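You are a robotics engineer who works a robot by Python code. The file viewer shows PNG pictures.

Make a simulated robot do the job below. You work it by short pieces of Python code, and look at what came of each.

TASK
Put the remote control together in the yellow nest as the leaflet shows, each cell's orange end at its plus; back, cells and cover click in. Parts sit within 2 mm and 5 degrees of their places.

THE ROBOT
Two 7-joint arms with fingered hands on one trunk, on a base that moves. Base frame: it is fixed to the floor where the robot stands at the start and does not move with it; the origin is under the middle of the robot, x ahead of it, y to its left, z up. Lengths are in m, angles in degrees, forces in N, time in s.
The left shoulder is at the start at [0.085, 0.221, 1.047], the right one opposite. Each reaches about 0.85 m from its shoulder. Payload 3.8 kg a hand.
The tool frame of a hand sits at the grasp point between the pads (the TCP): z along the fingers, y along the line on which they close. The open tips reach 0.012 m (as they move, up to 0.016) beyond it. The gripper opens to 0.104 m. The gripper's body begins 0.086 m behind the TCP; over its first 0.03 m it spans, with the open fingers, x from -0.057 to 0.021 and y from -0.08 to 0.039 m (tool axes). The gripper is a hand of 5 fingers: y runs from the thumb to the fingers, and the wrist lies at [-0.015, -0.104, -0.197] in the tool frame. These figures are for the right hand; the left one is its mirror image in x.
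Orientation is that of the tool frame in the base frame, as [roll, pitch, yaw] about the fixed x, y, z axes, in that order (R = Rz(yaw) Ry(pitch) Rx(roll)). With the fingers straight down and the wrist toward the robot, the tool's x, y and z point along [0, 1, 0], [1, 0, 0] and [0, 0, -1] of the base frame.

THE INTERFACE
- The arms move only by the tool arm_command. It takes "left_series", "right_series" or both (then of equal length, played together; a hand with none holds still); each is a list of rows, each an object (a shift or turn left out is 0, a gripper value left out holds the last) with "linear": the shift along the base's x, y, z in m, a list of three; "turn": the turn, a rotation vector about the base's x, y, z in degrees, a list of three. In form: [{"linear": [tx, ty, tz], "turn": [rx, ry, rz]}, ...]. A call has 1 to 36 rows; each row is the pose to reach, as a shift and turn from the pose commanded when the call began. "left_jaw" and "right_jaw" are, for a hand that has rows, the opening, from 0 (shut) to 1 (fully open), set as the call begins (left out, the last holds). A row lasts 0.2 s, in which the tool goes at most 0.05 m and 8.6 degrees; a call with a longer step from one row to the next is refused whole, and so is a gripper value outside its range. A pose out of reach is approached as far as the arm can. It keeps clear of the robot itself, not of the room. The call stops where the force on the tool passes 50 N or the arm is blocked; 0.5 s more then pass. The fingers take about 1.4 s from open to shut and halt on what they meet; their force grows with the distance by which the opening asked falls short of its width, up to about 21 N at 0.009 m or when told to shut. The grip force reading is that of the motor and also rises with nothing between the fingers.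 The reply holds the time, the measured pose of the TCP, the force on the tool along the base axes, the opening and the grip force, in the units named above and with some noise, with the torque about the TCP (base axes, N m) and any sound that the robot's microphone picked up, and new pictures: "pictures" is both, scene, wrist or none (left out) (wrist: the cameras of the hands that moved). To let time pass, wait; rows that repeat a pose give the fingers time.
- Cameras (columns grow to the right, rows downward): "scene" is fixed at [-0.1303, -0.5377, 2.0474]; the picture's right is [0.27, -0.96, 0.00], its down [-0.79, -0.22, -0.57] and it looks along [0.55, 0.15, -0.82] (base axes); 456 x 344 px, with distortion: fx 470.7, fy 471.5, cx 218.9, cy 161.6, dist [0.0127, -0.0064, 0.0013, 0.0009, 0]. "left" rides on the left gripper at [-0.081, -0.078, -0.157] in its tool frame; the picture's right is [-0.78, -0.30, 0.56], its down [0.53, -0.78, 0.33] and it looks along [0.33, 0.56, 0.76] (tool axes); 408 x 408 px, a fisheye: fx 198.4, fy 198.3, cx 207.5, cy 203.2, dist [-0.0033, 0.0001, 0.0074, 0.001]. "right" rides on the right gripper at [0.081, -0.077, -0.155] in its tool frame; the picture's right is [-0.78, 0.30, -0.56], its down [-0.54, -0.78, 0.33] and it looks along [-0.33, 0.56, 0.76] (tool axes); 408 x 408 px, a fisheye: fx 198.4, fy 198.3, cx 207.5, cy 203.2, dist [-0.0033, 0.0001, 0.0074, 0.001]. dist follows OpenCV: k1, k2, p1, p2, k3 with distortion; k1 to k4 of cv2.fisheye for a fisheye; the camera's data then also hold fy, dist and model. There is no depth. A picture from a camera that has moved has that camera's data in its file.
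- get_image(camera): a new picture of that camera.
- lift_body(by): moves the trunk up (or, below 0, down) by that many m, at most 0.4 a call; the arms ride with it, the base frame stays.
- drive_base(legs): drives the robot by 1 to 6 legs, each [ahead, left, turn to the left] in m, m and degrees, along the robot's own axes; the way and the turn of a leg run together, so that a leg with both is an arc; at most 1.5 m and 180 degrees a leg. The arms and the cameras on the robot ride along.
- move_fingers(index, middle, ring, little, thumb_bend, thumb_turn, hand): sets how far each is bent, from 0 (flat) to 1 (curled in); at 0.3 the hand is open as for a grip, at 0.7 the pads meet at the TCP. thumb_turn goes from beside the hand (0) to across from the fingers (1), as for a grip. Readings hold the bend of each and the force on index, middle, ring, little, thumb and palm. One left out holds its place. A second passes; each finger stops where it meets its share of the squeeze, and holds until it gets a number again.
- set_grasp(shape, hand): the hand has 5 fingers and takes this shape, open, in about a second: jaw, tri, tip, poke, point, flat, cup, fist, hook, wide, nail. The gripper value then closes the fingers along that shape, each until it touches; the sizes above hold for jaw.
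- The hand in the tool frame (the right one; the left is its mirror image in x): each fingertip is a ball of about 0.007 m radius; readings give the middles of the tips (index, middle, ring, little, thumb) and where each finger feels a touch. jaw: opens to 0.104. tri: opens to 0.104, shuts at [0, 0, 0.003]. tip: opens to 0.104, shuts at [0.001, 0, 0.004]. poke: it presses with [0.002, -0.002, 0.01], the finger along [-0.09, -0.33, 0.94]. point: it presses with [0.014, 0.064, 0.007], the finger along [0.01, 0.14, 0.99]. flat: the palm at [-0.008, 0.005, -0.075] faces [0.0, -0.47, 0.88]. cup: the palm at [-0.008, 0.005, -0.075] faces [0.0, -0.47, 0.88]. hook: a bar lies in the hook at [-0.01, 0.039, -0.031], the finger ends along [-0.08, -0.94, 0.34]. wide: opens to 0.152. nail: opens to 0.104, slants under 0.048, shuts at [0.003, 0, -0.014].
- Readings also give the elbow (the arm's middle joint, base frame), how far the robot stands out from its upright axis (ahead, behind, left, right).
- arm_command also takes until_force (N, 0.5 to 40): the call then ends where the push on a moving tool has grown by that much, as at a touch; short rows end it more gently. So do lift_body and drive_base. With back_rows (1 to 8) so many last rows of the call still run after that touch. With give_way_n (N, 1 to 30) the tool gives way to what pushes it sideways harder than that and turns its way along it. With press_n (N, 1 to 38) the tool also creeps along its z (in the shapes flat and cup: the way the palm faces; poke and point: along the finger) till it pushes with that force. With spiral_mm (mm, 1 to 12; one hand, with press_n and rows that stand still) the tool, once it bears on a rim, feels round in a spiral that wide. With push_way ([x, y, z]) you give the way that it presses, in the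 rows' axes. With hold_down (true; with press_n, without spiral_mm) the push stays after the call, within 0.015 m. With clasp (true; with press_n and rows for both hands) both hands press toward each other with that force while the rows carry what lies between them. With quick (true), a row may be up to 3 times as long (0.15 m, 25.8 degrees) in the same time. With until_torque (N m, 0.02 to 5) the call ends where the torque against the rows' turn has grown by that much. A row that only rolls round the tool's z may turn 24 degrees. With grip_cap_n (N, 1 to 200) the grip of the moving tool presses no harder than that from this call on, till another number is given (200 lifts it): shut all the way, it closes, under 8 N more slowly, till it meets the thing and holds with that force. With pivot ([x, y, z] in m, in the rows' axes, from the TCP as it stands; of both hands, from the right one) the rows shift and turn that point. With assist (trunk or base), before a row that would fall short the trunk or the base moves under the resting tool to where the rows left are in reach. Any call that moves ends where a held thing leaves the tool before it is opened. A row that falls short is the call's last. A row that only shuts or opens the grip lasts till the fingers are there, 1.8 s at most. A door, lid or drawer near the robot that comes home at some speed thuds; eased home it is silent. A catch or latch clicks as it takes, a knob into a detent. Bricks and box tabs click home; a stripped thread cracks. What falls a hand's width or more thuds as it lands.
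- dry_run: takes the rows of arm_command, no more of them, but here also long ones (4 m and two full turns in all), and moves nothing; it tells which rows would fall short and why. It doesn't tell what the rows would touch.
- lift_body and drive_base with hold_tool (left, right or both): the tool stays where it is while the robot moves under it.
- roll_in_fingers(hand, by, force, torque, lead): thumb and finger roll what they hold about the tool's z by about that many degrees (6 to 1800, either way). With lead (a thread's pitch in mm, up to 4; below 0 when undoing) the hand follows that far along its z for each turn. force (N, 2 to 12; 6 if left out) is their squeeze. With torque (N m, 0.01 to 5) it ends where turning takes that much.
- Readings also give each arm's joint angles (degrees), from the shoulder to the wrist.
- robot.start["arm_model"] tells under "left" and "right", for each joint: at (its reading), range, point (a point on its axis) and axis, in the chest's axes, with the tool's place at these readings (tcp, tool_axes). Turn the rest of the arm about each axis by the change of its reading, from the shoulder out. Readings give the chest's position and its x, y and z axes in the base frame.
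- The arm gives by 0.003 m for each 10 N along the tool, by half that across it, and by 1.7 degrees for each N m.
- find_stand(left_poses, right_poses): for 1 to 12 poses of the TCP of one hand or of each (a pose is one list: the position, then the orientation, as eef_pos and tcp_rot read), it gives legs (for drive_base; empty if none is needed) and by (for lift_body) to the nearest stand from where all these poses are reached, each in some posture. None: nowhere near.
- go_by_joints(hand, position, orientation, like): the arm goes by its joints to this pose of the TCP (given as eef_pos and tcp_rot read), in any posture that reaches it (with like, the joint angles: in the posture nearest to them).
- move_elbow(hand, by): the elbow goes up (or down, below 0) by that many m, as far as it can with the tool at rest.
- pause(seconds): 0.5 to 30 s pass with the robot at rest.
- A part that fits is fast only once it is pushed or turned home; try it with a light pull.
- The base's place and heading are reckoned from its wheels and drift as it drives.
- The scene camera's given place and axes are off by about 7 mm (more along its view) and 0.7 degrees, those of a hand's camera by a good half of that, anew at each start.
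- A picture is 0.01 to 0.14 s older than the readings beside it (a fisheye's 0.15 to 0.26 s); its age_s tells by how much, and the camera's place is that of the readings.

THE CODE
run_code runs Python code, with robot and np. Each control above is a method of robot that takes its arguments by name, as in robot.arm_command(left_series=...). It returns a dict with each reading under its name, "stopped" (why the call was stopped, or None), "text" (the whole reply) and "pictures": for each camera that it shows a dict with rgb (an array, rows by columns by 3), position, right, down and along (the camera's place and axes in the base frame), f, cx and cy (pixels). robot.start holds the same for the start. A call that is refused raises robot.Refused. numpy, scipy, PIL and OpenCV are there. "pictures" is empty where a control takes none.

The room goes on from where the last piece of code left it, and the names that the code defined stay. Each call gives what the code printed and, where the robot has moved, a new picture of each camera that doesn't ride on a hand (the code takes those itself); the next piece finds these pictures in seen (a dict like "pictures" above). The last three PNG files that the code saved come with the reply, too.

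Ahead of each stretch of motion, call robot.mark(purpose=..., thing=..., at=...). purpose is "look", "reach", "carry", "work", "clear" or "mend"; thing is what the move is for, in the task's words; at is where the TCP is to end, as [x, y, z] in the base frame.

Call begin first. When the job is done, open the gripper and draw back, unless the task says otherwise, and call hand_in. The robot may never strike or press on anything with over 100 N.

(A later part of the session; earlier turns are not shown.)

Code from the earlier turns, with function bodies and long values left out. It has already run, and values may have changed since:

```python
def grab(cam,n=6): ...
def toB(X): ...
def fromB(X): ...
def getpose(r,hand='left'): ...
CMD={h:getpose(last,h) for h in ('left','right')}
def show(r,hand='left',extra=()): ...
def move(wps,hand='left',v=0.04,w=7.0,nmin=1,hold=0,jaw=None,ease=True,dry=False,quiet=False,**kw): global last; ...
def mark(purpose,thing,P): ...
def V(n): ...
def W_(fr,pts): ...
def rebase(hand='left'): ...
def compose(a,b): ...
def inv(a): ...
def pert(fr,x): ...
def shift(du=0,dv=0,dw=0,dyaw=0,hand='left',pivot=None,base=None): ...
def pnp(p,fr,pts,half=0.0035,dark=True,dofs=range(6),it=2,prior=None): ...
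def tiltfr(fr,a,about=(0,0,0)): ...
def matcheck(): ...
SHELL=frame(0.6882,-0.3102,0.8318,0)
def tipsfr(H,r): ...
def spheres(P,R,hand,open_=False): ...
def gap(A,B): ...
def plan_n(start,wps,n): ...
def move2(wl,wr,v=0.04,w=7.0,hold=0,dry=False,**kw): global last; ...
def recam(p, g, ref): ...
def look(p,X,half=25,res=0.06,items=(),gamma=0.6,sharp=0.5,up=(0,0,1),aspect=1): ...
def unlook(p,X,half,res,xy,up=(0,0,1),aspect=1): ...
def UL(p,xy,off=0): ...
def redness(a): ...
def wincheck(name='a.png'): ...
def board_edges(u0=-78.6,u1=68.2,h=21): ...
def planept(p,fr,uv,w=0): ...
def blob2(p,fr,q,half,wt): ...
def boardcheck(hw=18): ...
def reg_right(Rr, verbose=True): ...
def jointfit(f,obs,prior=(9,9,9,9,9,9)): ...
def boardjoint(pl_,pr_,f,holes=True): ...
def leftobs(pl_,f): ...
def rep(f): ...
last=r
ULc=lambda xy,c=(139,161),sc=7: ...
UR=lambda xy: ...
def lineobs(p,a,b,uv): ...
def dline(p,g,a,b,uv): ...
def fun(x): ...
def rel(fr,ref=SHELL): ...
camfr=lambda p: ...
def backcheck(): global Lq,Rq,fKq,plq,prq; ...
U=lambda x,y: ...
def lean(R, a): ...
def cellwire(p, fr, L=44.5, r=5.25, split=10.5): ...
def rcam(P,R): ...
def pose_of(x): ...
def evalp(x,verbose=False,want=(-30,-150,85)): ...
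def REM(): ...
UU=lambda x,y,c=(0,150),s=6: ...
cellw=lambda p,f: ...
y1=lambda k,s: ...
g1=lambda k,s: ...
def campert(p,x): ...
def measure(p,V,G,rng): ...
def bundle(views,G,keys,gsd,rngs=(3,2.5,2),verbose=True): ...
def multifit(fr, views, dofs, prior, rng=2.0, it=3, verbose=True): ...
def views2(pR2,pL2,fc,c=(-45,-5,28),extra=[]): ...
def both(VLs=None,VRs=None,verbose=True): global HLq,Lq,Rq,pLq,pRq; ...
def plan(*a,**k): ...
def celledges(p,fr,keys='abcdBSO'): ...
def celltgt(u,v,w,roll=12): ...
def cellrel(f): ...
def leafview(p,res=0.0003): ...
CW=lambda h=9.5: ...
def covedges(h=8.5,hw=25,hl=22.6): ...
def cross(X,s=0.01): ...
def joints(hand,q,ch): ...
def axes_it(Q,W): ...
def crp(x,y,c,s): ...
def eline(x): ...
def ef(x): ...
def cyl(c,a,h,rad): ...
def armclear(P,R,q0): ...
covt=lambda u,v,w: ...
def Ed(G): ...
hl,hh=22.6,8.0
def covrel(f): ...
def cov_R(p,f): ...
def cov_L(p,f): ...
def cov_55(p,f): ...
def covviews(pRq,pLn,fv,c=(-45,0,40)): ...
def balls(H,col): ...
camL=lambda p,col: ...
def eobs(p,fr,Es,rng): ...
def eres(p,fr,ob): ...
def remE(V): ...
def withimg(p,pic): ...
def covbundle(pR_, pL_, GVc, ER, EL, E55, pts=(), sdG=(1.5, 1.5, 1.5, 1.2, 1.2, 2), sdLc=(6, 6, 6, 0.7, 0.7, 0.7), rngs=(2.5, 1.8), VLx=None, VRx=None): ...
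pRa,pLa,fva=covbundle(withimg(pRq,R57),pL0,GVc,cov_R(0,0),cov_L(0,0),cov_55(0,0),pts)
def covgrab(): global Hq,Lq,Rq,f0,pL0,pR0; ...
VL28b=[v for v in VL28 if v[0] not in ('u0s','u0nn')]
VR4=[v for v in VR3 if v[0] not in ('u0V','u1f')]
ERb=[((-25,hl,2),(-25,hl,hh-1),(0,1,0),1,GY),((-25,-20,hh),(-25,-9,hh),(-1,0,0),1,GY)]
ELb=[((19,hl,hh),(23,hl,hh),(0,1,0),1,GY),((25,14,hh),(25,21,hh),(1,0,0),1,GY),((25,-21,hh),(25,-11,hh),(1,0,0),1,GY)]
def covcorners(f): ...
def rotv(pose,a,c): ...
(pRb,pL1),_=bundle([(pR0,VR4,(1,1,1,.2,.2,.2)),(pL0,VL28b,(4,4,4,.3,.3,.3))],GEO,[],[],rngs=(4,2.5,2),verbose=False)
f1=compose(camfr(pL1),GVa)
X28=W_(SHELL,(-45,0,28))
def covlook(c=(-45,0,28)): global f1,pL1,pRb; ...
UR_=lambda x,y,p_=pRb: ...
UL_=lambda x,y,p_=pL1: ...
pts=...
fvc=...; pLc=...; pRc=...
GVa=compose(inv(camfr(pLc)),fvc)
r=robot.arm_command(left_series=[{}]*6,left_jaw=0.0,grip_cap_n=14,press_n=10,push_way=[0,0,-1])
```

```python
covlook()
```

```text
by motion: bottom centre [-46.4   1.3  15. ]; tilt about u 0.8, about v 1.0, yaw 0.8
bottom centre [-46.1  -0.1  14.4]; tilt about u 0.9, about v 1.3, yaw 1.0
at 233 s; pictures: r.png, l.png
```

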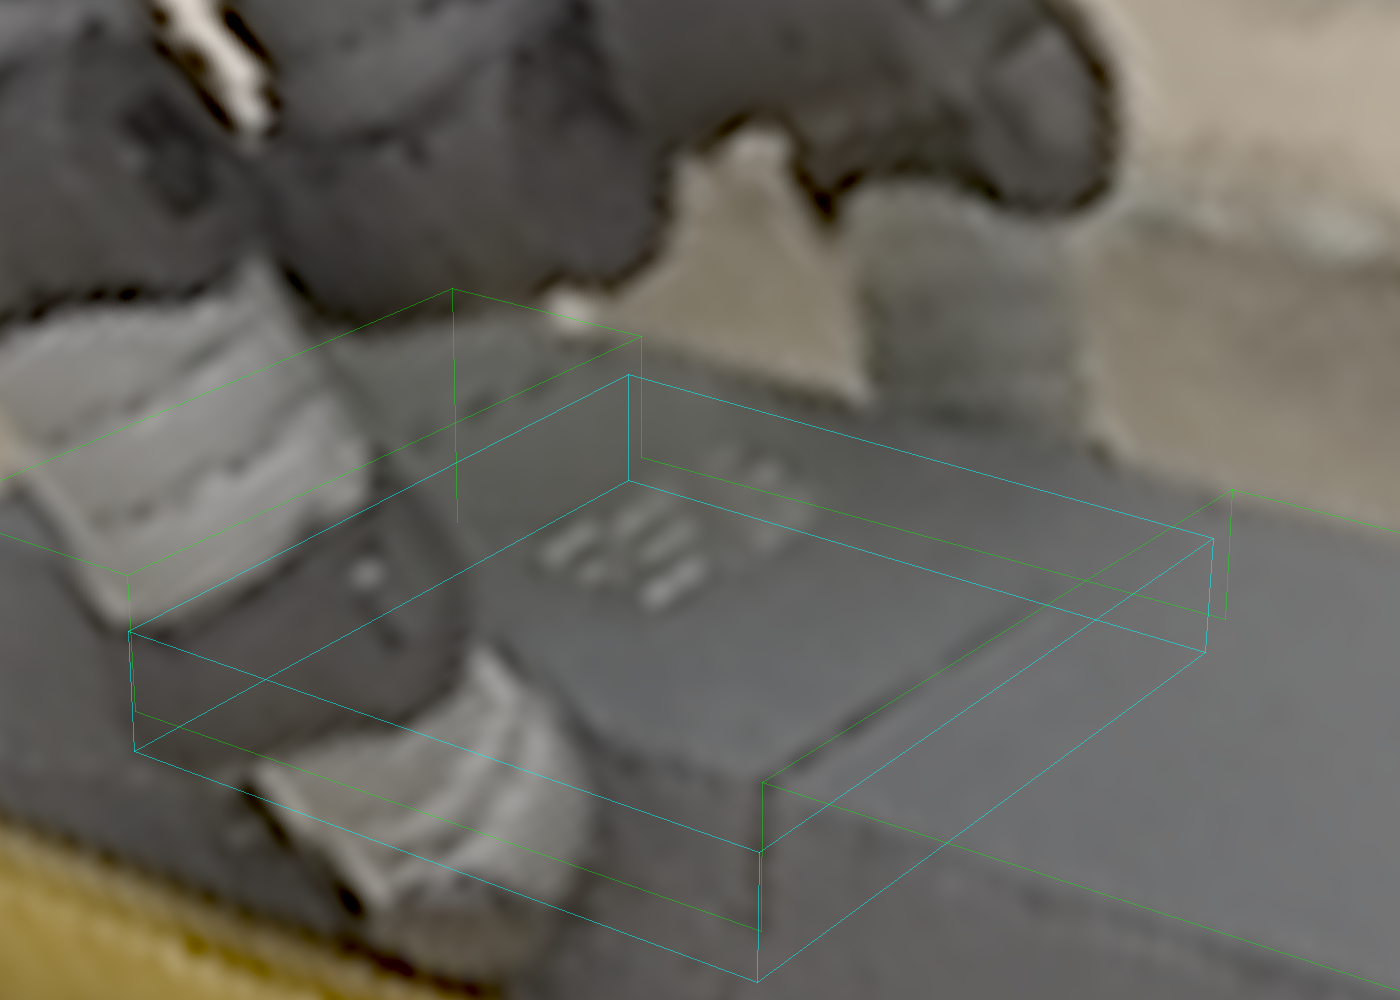

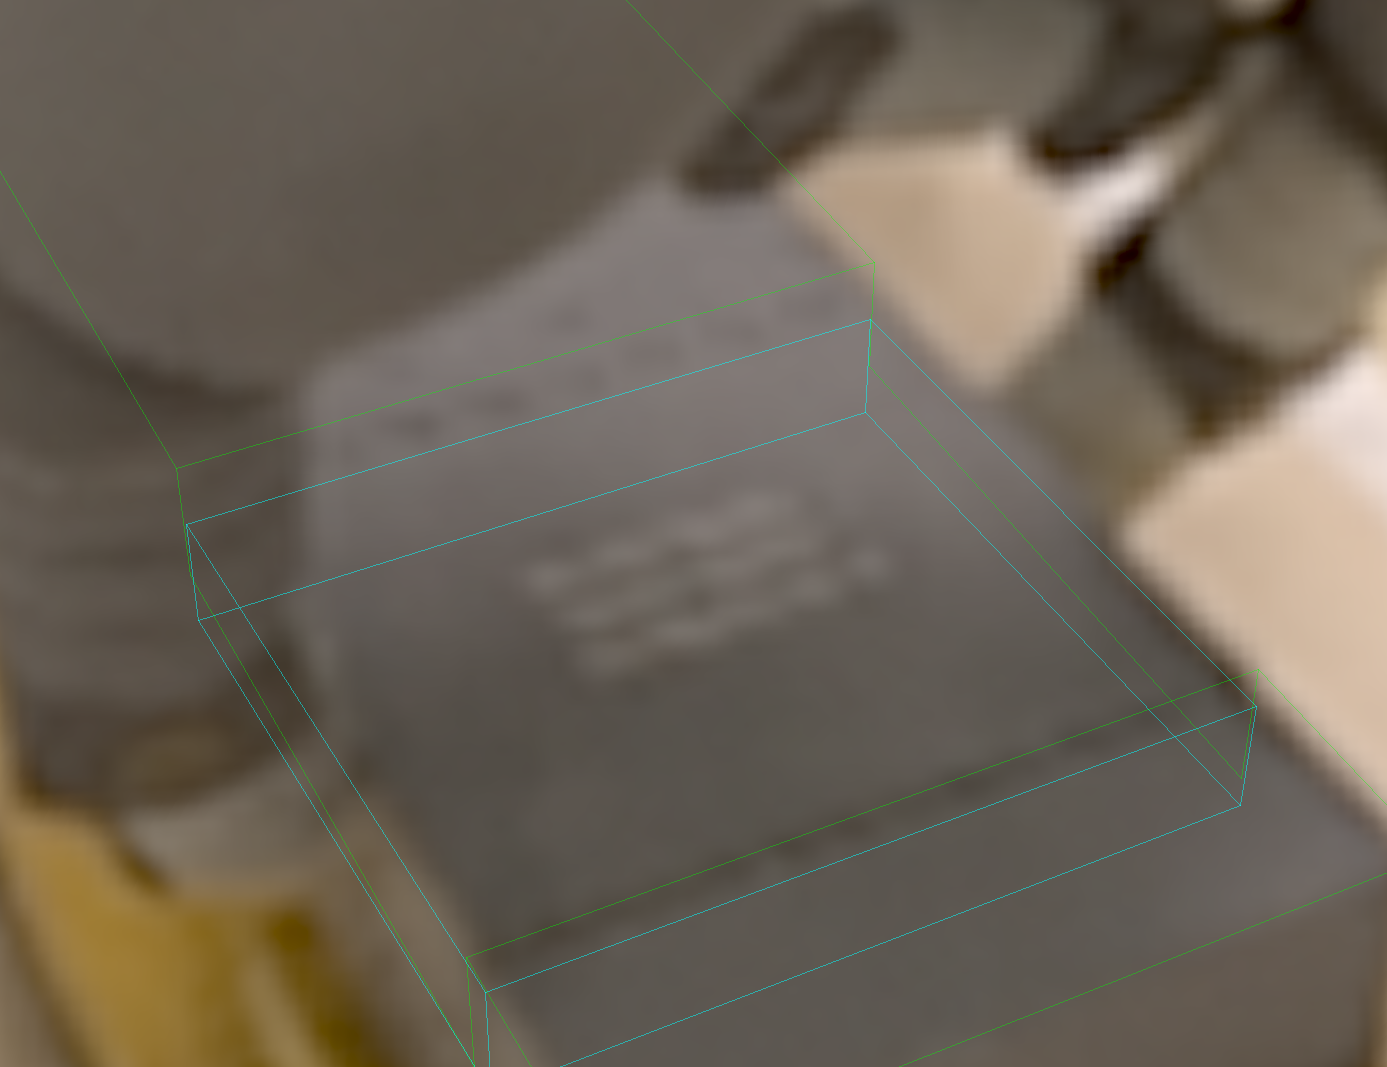

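```python
show(last,'left')
P0,R0=getpose(last,'left'); print(toB(CMD['left'][0]),toB(P0))
mark('work','battery cover (light pull check)',P0+np.array([0,0,0.002]))
rows=[{'linear':[0,0,z]} for z in (0.002,0.004,0.0055,0.0065,0.007,0.007,0.007)]
r=robot.arm_command(left_series=rows); last=r; show(r,'left')
P1,_=getpose(r,'left'); print('rise mm',(P1-P0)*1000)
covlook()
```

```text
t 231.6 left B [ 0.6864 -0.2679  0.8561] rol/pit/yaw [  17.8   -0.5 -176.1] F [0.1, 0.6, 1.6] w 0.044 gf 6.9 ff [7.1, 0.0, 0.1, 0.1, 7.5, 0.0] q [109.3, 20.3, -81.0, 82.0, 127.5, -88.4, -102.7] elb [0.6838 0.0958 0.999 ] stopped: None
   >> left_touch: [[0.0011, 0.0234, 0.0046], -, -, -, [-0.0004, -0.0273, 0.0028]]
   >> left joints allow a turn about the tool's z of: [90.0, -90.0]
   >> heard: snap
[ 0.6858 -0.2677  0.8559] [ 0.6864 -0.2679  0.8561]
t 234.7 left B [ 0.6864 -0.2679  0.8572] rol/pit/yaw [  18.    -0.4 -176.1] F [-0.5, 0.8, -1.3] w 0.043 gf 13.9 ff [14.3, 0.0, 0.1, 0.0, 13.7, 0.0] q [109.1, 20.0, -80.6, 81.8, 127.3, -88.6, -102.5] elb [0.6836 0.0952 0.9979] stopped: None
   >> left_touch: [[0.0005, 0.0225, 0.0042], -, -, -, [0.0015, -0.0271, 0.0021]]
   >> left joints allow a turn about the tool's z of: [90.0, -90.0]
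rise mm [0.  0.  1.1]
by motion: bottom centre [-46.    1.9  17.2]; tilt about u 0.7, about v 1.2, yaw 0.7
bottom centre [-46.1   0.4  17.9]; tilt about u 0.9, about v 0.9, yaw 0.8
at 235 s; pictures: scene, r.png, l.png
```

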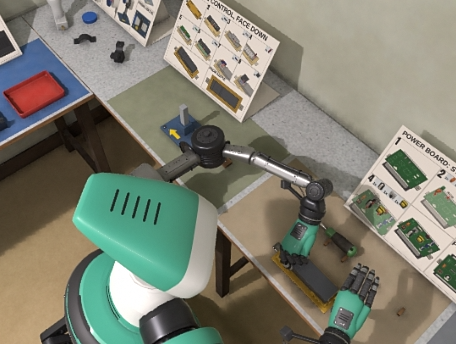

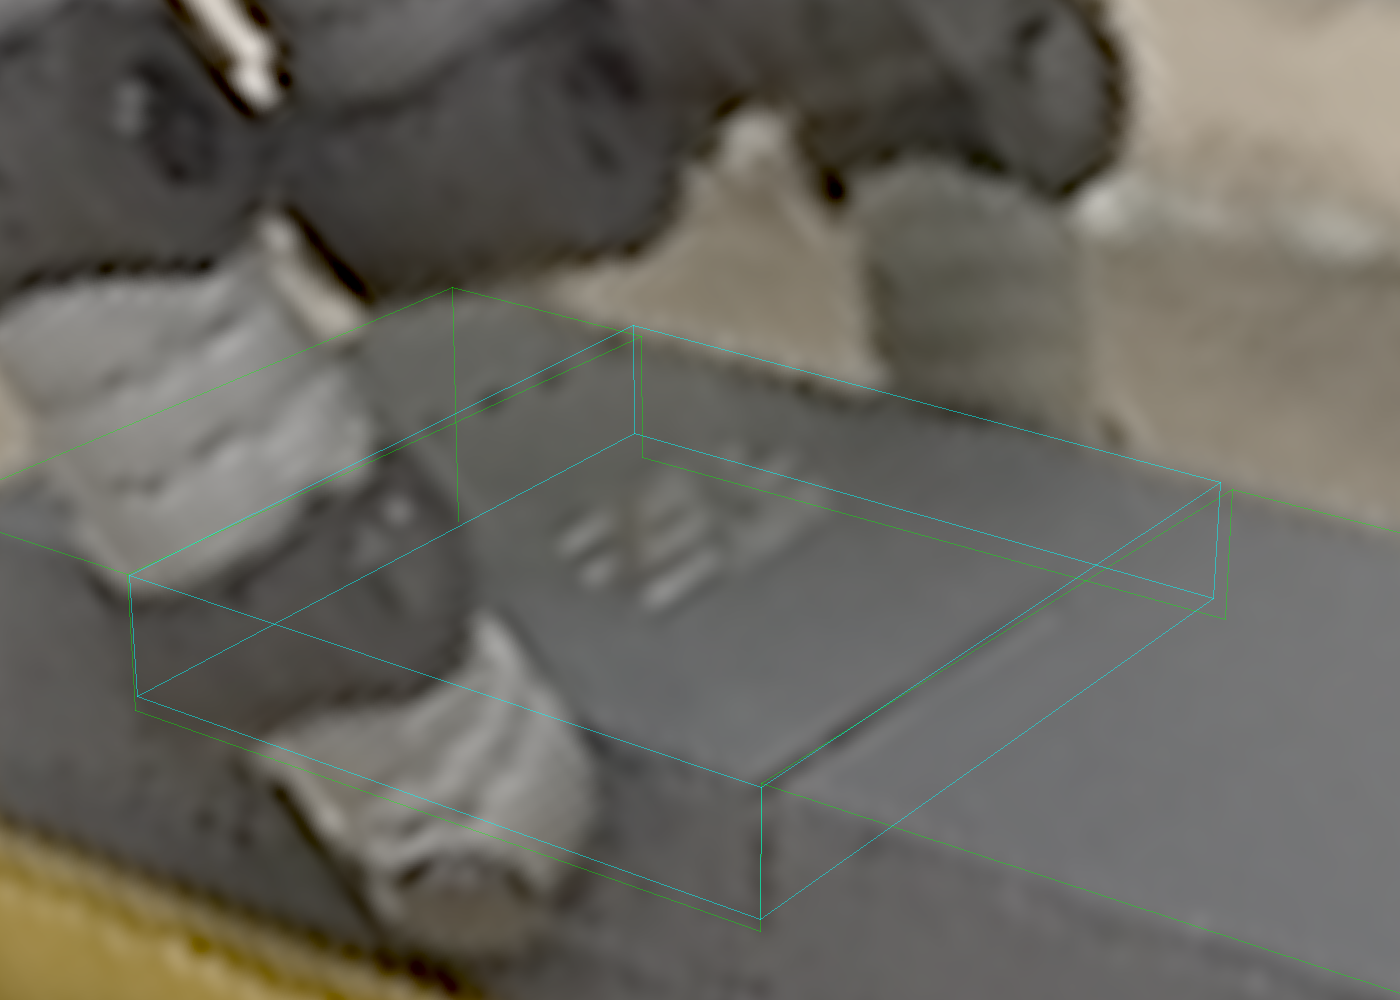

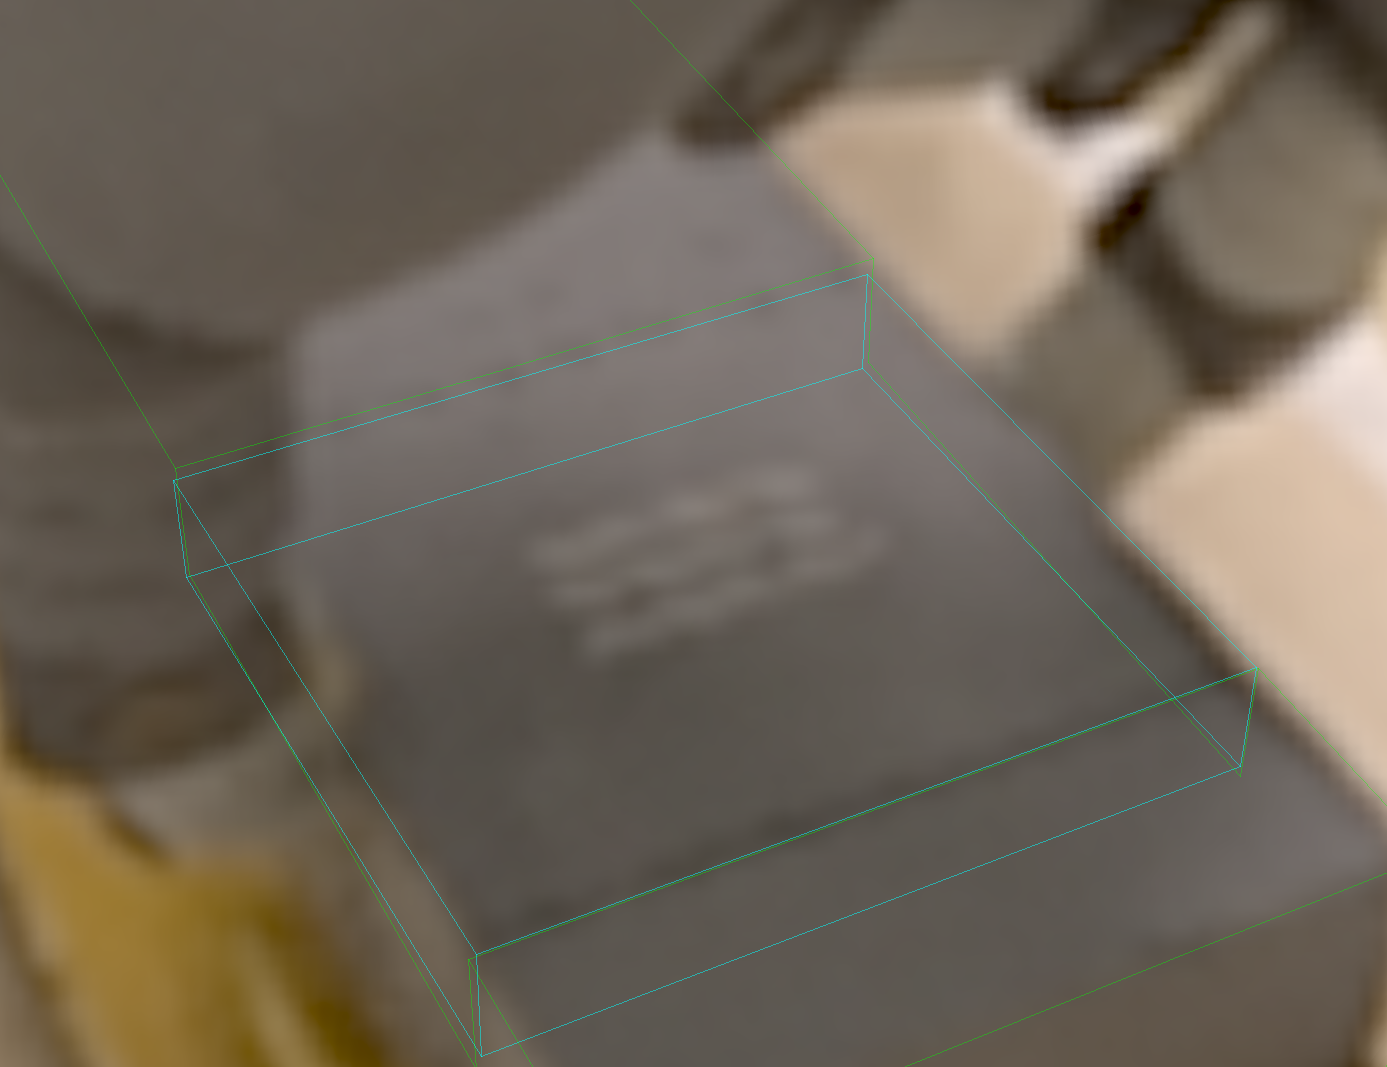

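```python
imgA=robot.get_image(camera='right')['pictures']['right']
rows=[{'linear':[0,0,z]} for z in (0.001,0.002,0.002,0.002,0.002)]
r=robot.arm_command(left_series=rows); last=r; show(r,'left')
P2,_=getpose(r,'left'); print('rise mm',(P2-P1)*1000)
covlook()
```

```text
t 235.8 left B [ 0.6868 -0.2677  0.8588] rol/pit/yaw [  18.    -0.4 -176.2] F [-0.2, -0.3, -1.1] w 0.0432 gf 14.2 ff [14.1, 0.1, 0.0, 0.0, 13.7, 0.0] q [109.2, 19.9, -80.4, 81.6, 127.3, -88.8, -102.5] elb [0.6849 0.0921 1.0005] stopped: None
   >> left_touch: [[-0.0001, 0.0231, 0.0039], -, -, -, [0.0003, -0.0266, 0.003]]
   >> left joints allow a turn about the tool's z of: [90.0, -90.0]
rise mm [ 0.5 -0.1  1.6]
by motion: bottom centre [-45.3   0.9  18.4]; tilt about u 0.8, about v 1.2, yaw 0.7
bottom centre [-44.2  -0.   16.6]; tilt about u 0.8, about v 1.6, yaw 1.1
at 236 s; pictures: scene, r.png, l.png
```

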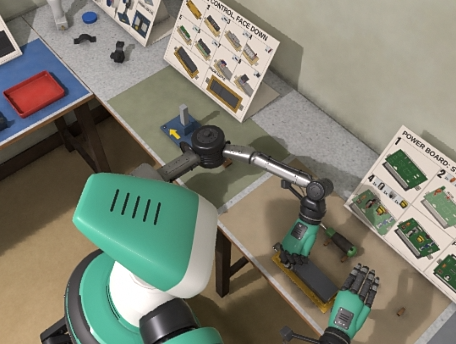

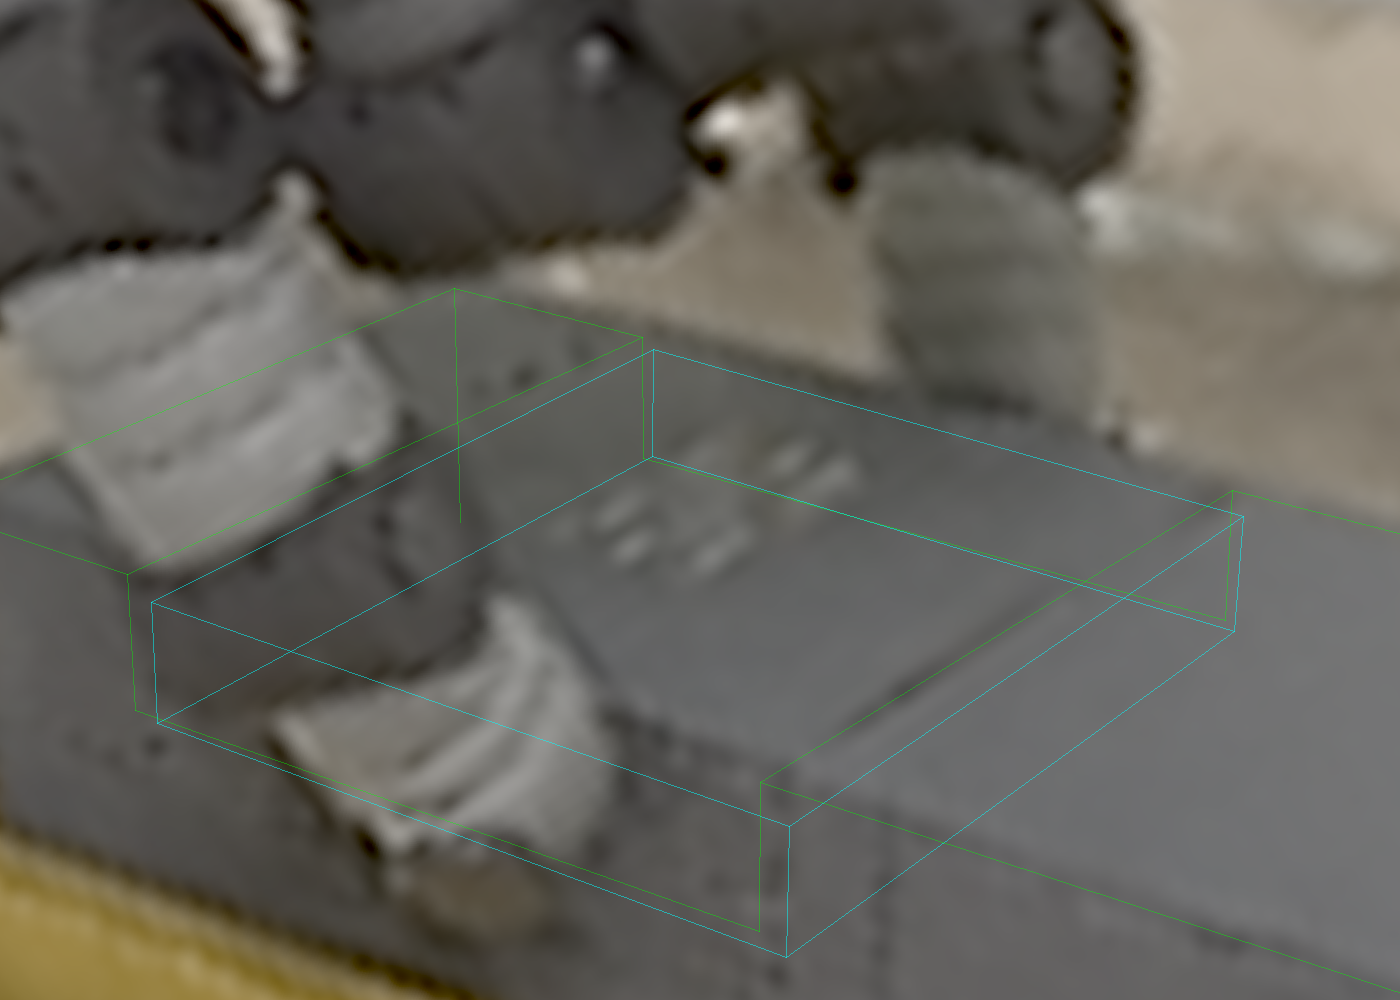

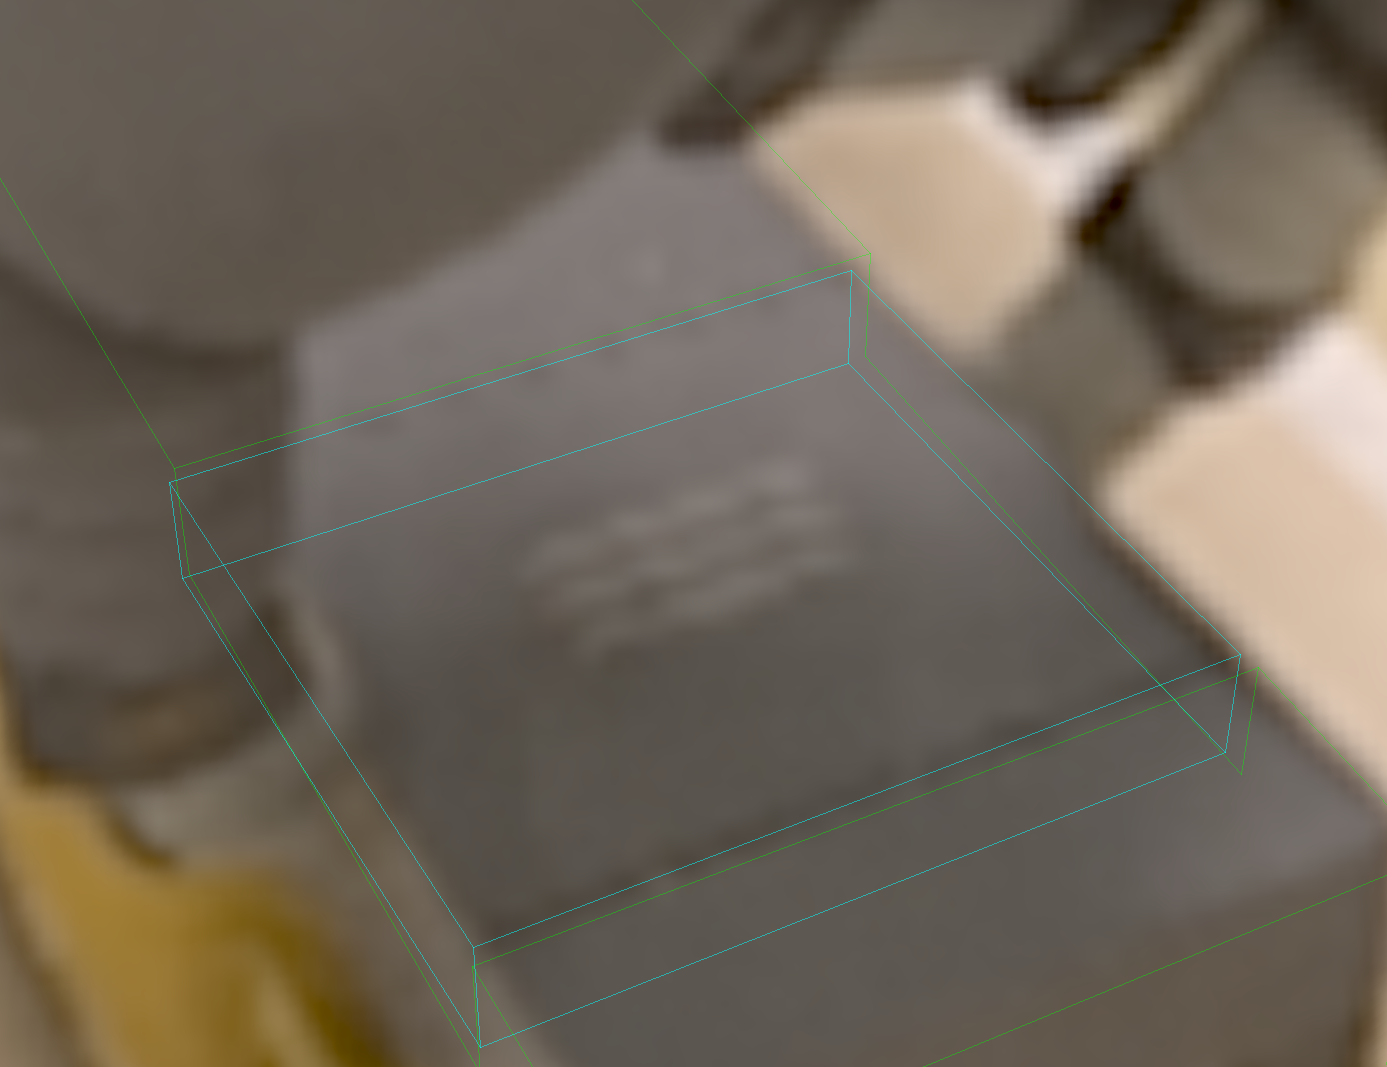

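```python
mark('carry','remote control (set back in the nest)',P2-np.array([0,0,0.002]))
rows=[{'linear':[-0.0002,0,z]} for z in (-0.0015,-0.003,-0.0042,-0.0045,-0.0045)]
r=robot.arm_command(left_series=rows); last=r; show(r,'left'); show(r,'right')
CMD['left']=getpose(r,'left'); 
PL,RL=CMD['left']; PR,RR=CMD['right']; print(toB(PR))
covlook()
wl=[(PL+np.array([0,0,0.05]),RL),(fromB((0.66,-0.16,0.98)),RL)]
move(wl,'left',dry=True)
wr=[(fromB((0.70,-0.52,0.98)),RR)]
move(wr,'right',dry=True)
```

```text
t 237.0 left B [ 0.6862 -0.2678  0.8557] rol/pit/yaw [  18.    -0.4 -176.2] F [-0.6, 0.6, 3.3] w 0.0432 gf 14.3 ff [14.0, 0.1, 0.0, 0.0, 13.7, 0.0] q [108.8, 20.1, -80.5, 81.8, 127.1, -88.6, -102.6] elb [0.6872 0.0947 0.9977] stopped: None
   >> left_touch: [[-0.0002, 0.0231, 0.0044], -, -, -, [-0.0005, -0.0272, 0.0032]]
   >> left joints allow a turn about the tool's z of: [90.0, -90.0]
t 237.0 right B [ 0.7078 -0.4252  0.9304] rol/pit/yaw [-13.6  51.   28.7] F [-0.6, 0.0, -0.2] w 0.1041 gf 0.0 ff [0.0, 0.0, 0.0, 0.1, 0.0, 0.0] q [-39.9, 82.1, 55.9, 136.0, 8.8, -6.3, 67.3] elb [ 0.1901 -0.609   0.9745] stopped: None
   >> left_touch: [[-0.0002, 0.0231, 0.0044], -, -, -, [-0.0005, -0.0272, 0.0032]]
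   >> left joints allow a turn about the tool's z of: [90.0, -90.0]
[ 0.7082 -0.4251  0.9319]
by motion: bottom centre [-46.9   1.8  15.7]; tilt about u 0.8, about v 1.2, yaw 0.6
bottom centre [-45.3  -0.   15.5]; tilt about u 0.8, about v 1.6, yaw 0.9
7 every row is in reach
left fingertips at the last pose, as now bent (base frame): [[0.425, -0.497, 0.975], [0.456, -0.503, 1.038], [0.45, -0.515, 1.049], [0.446, -0.523, 1.058], [0.476, -0.527, 0.976]]
5 every row is in reach
right fingertips at the last pose, as now bent (base frame): [[0.315, -0.826, 1.021], [0.312, -0.843, 1.024], [0.304, -0.857, 1.029], [0.284, -0.865, 1.041], [0.24, -0.823, 0.931]]
at 237 s; pictures: scene, r.png, l.png
```

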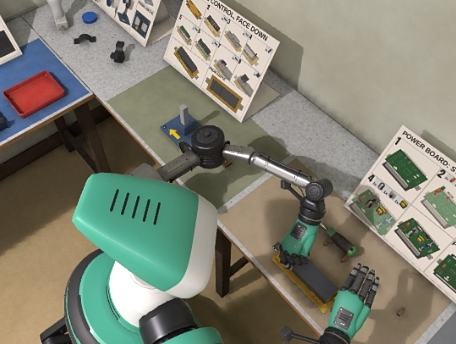

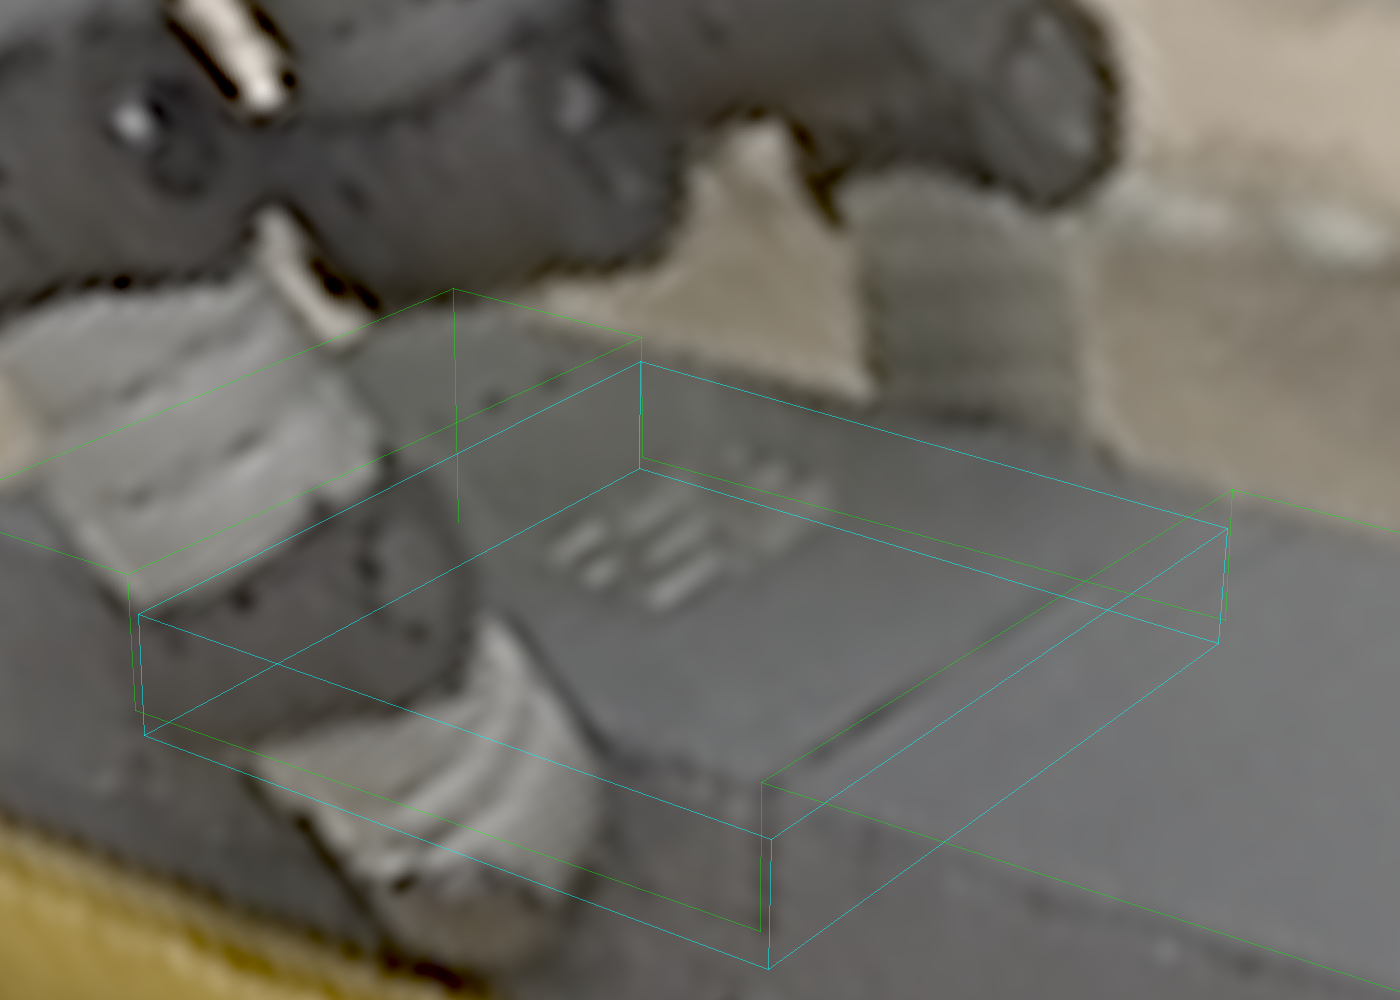

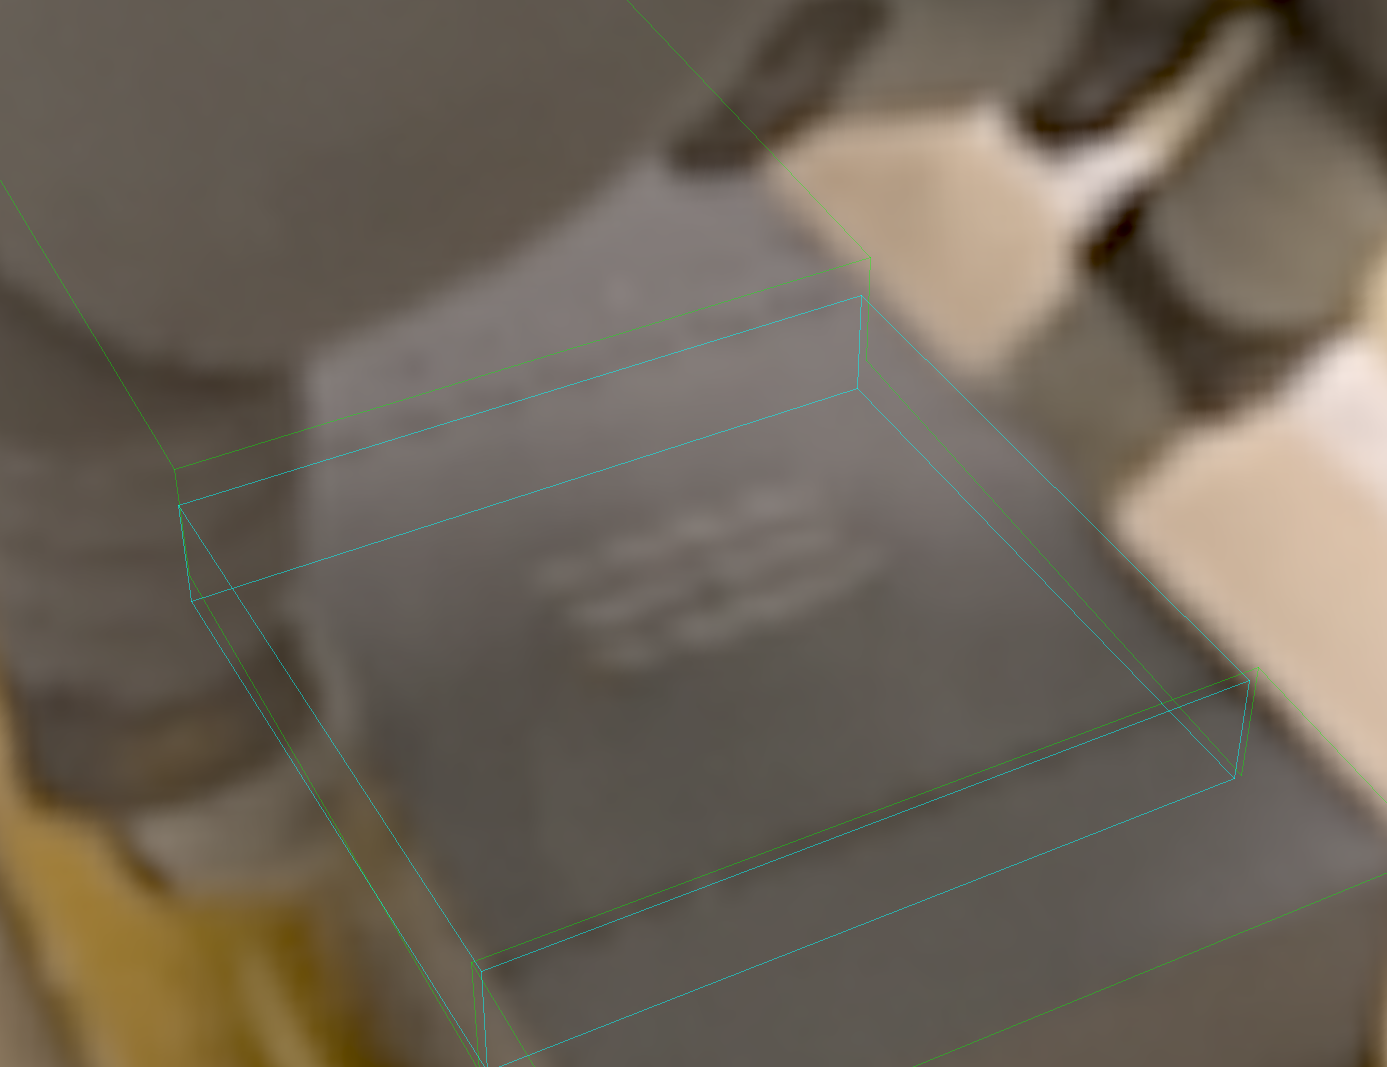

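```python
Pend=fromB((0.655,-0.21,0.985))
mark('clear','remote control',Pend)
r=robot.arm_command(left_series=[{'linear':[0,0,0]}],left_jaw=0.68); last=r; show(r,'left')
assert r['left_gripper_width']>0.06
r=move([(PL+np.array([0,0,0.05]),RL),(Pend,RL)],'left',v=0.03,jaw=1.0)
```

```text
t 238.7 left B [ 0.6859 -0.2677  0.8556] rol/pit/yaw [  17.9   -0.5 -176. ] F [0.5, -0.1, -0.3] w 0.0721 gf 0.0 ff [0.0, 0.0, 0.0, 0.1, 0.0, 0.0] q [108.8, 20.1, -80.6, 81.9, 127.0, -88.5, -102.5] elb [0.6872 0.0947 0.9977] stopped: None
   >> left joints allow a turn about the tool's z of: [90.0, -90.0]
t 240.5 left B [ 0.6559 -0.2113  0.9851] rol/pit/yaw [  18.    -0.6 -176.1] F [0.4, 0.0, 0.2] w 0.0901 gf 0.1 ff [0.0, 0.0, 0.0, 0.0, 0.0, 0.0] q [118.8, 27.6, -71.5, 89.8, 137.1, -96.8, -91.3] elb [0.6759 0.1326 1.0461] stopped: None
   >> left joints allow a turn about the tool's z of: [90.0, -160.0]
at 241 s; pictures: scene
```

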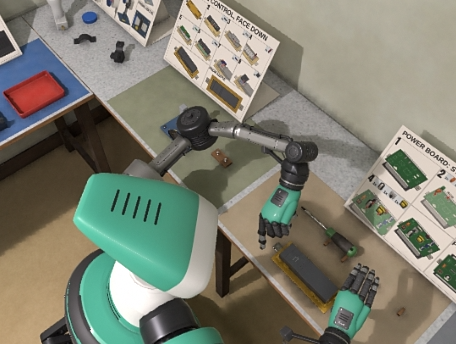

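```python
Rq=grab('right',12); Lq=grab('left',12)
pRz=withimg(pRa,Rq)
XV=W_(SHELL,(-10,0,15))
look(pRz,XV,half=62,res=0.12,aspect=1.5,gamma=0.55).save('r.png')
look(pRz,XV,half=62,res=0.12,aspect=1.5,gamma=0.55,items=[(SHELL,REM(),(0,255,0,130))]).save('r2.png')
look(Lq,W_(SHELL,(-20,0,15)),half=70,res=0.14,aspect=1.3,gamma=0.55).save('l.png')
```

```text
at 255 s; pictures: r.png, r2.png, l.png
```

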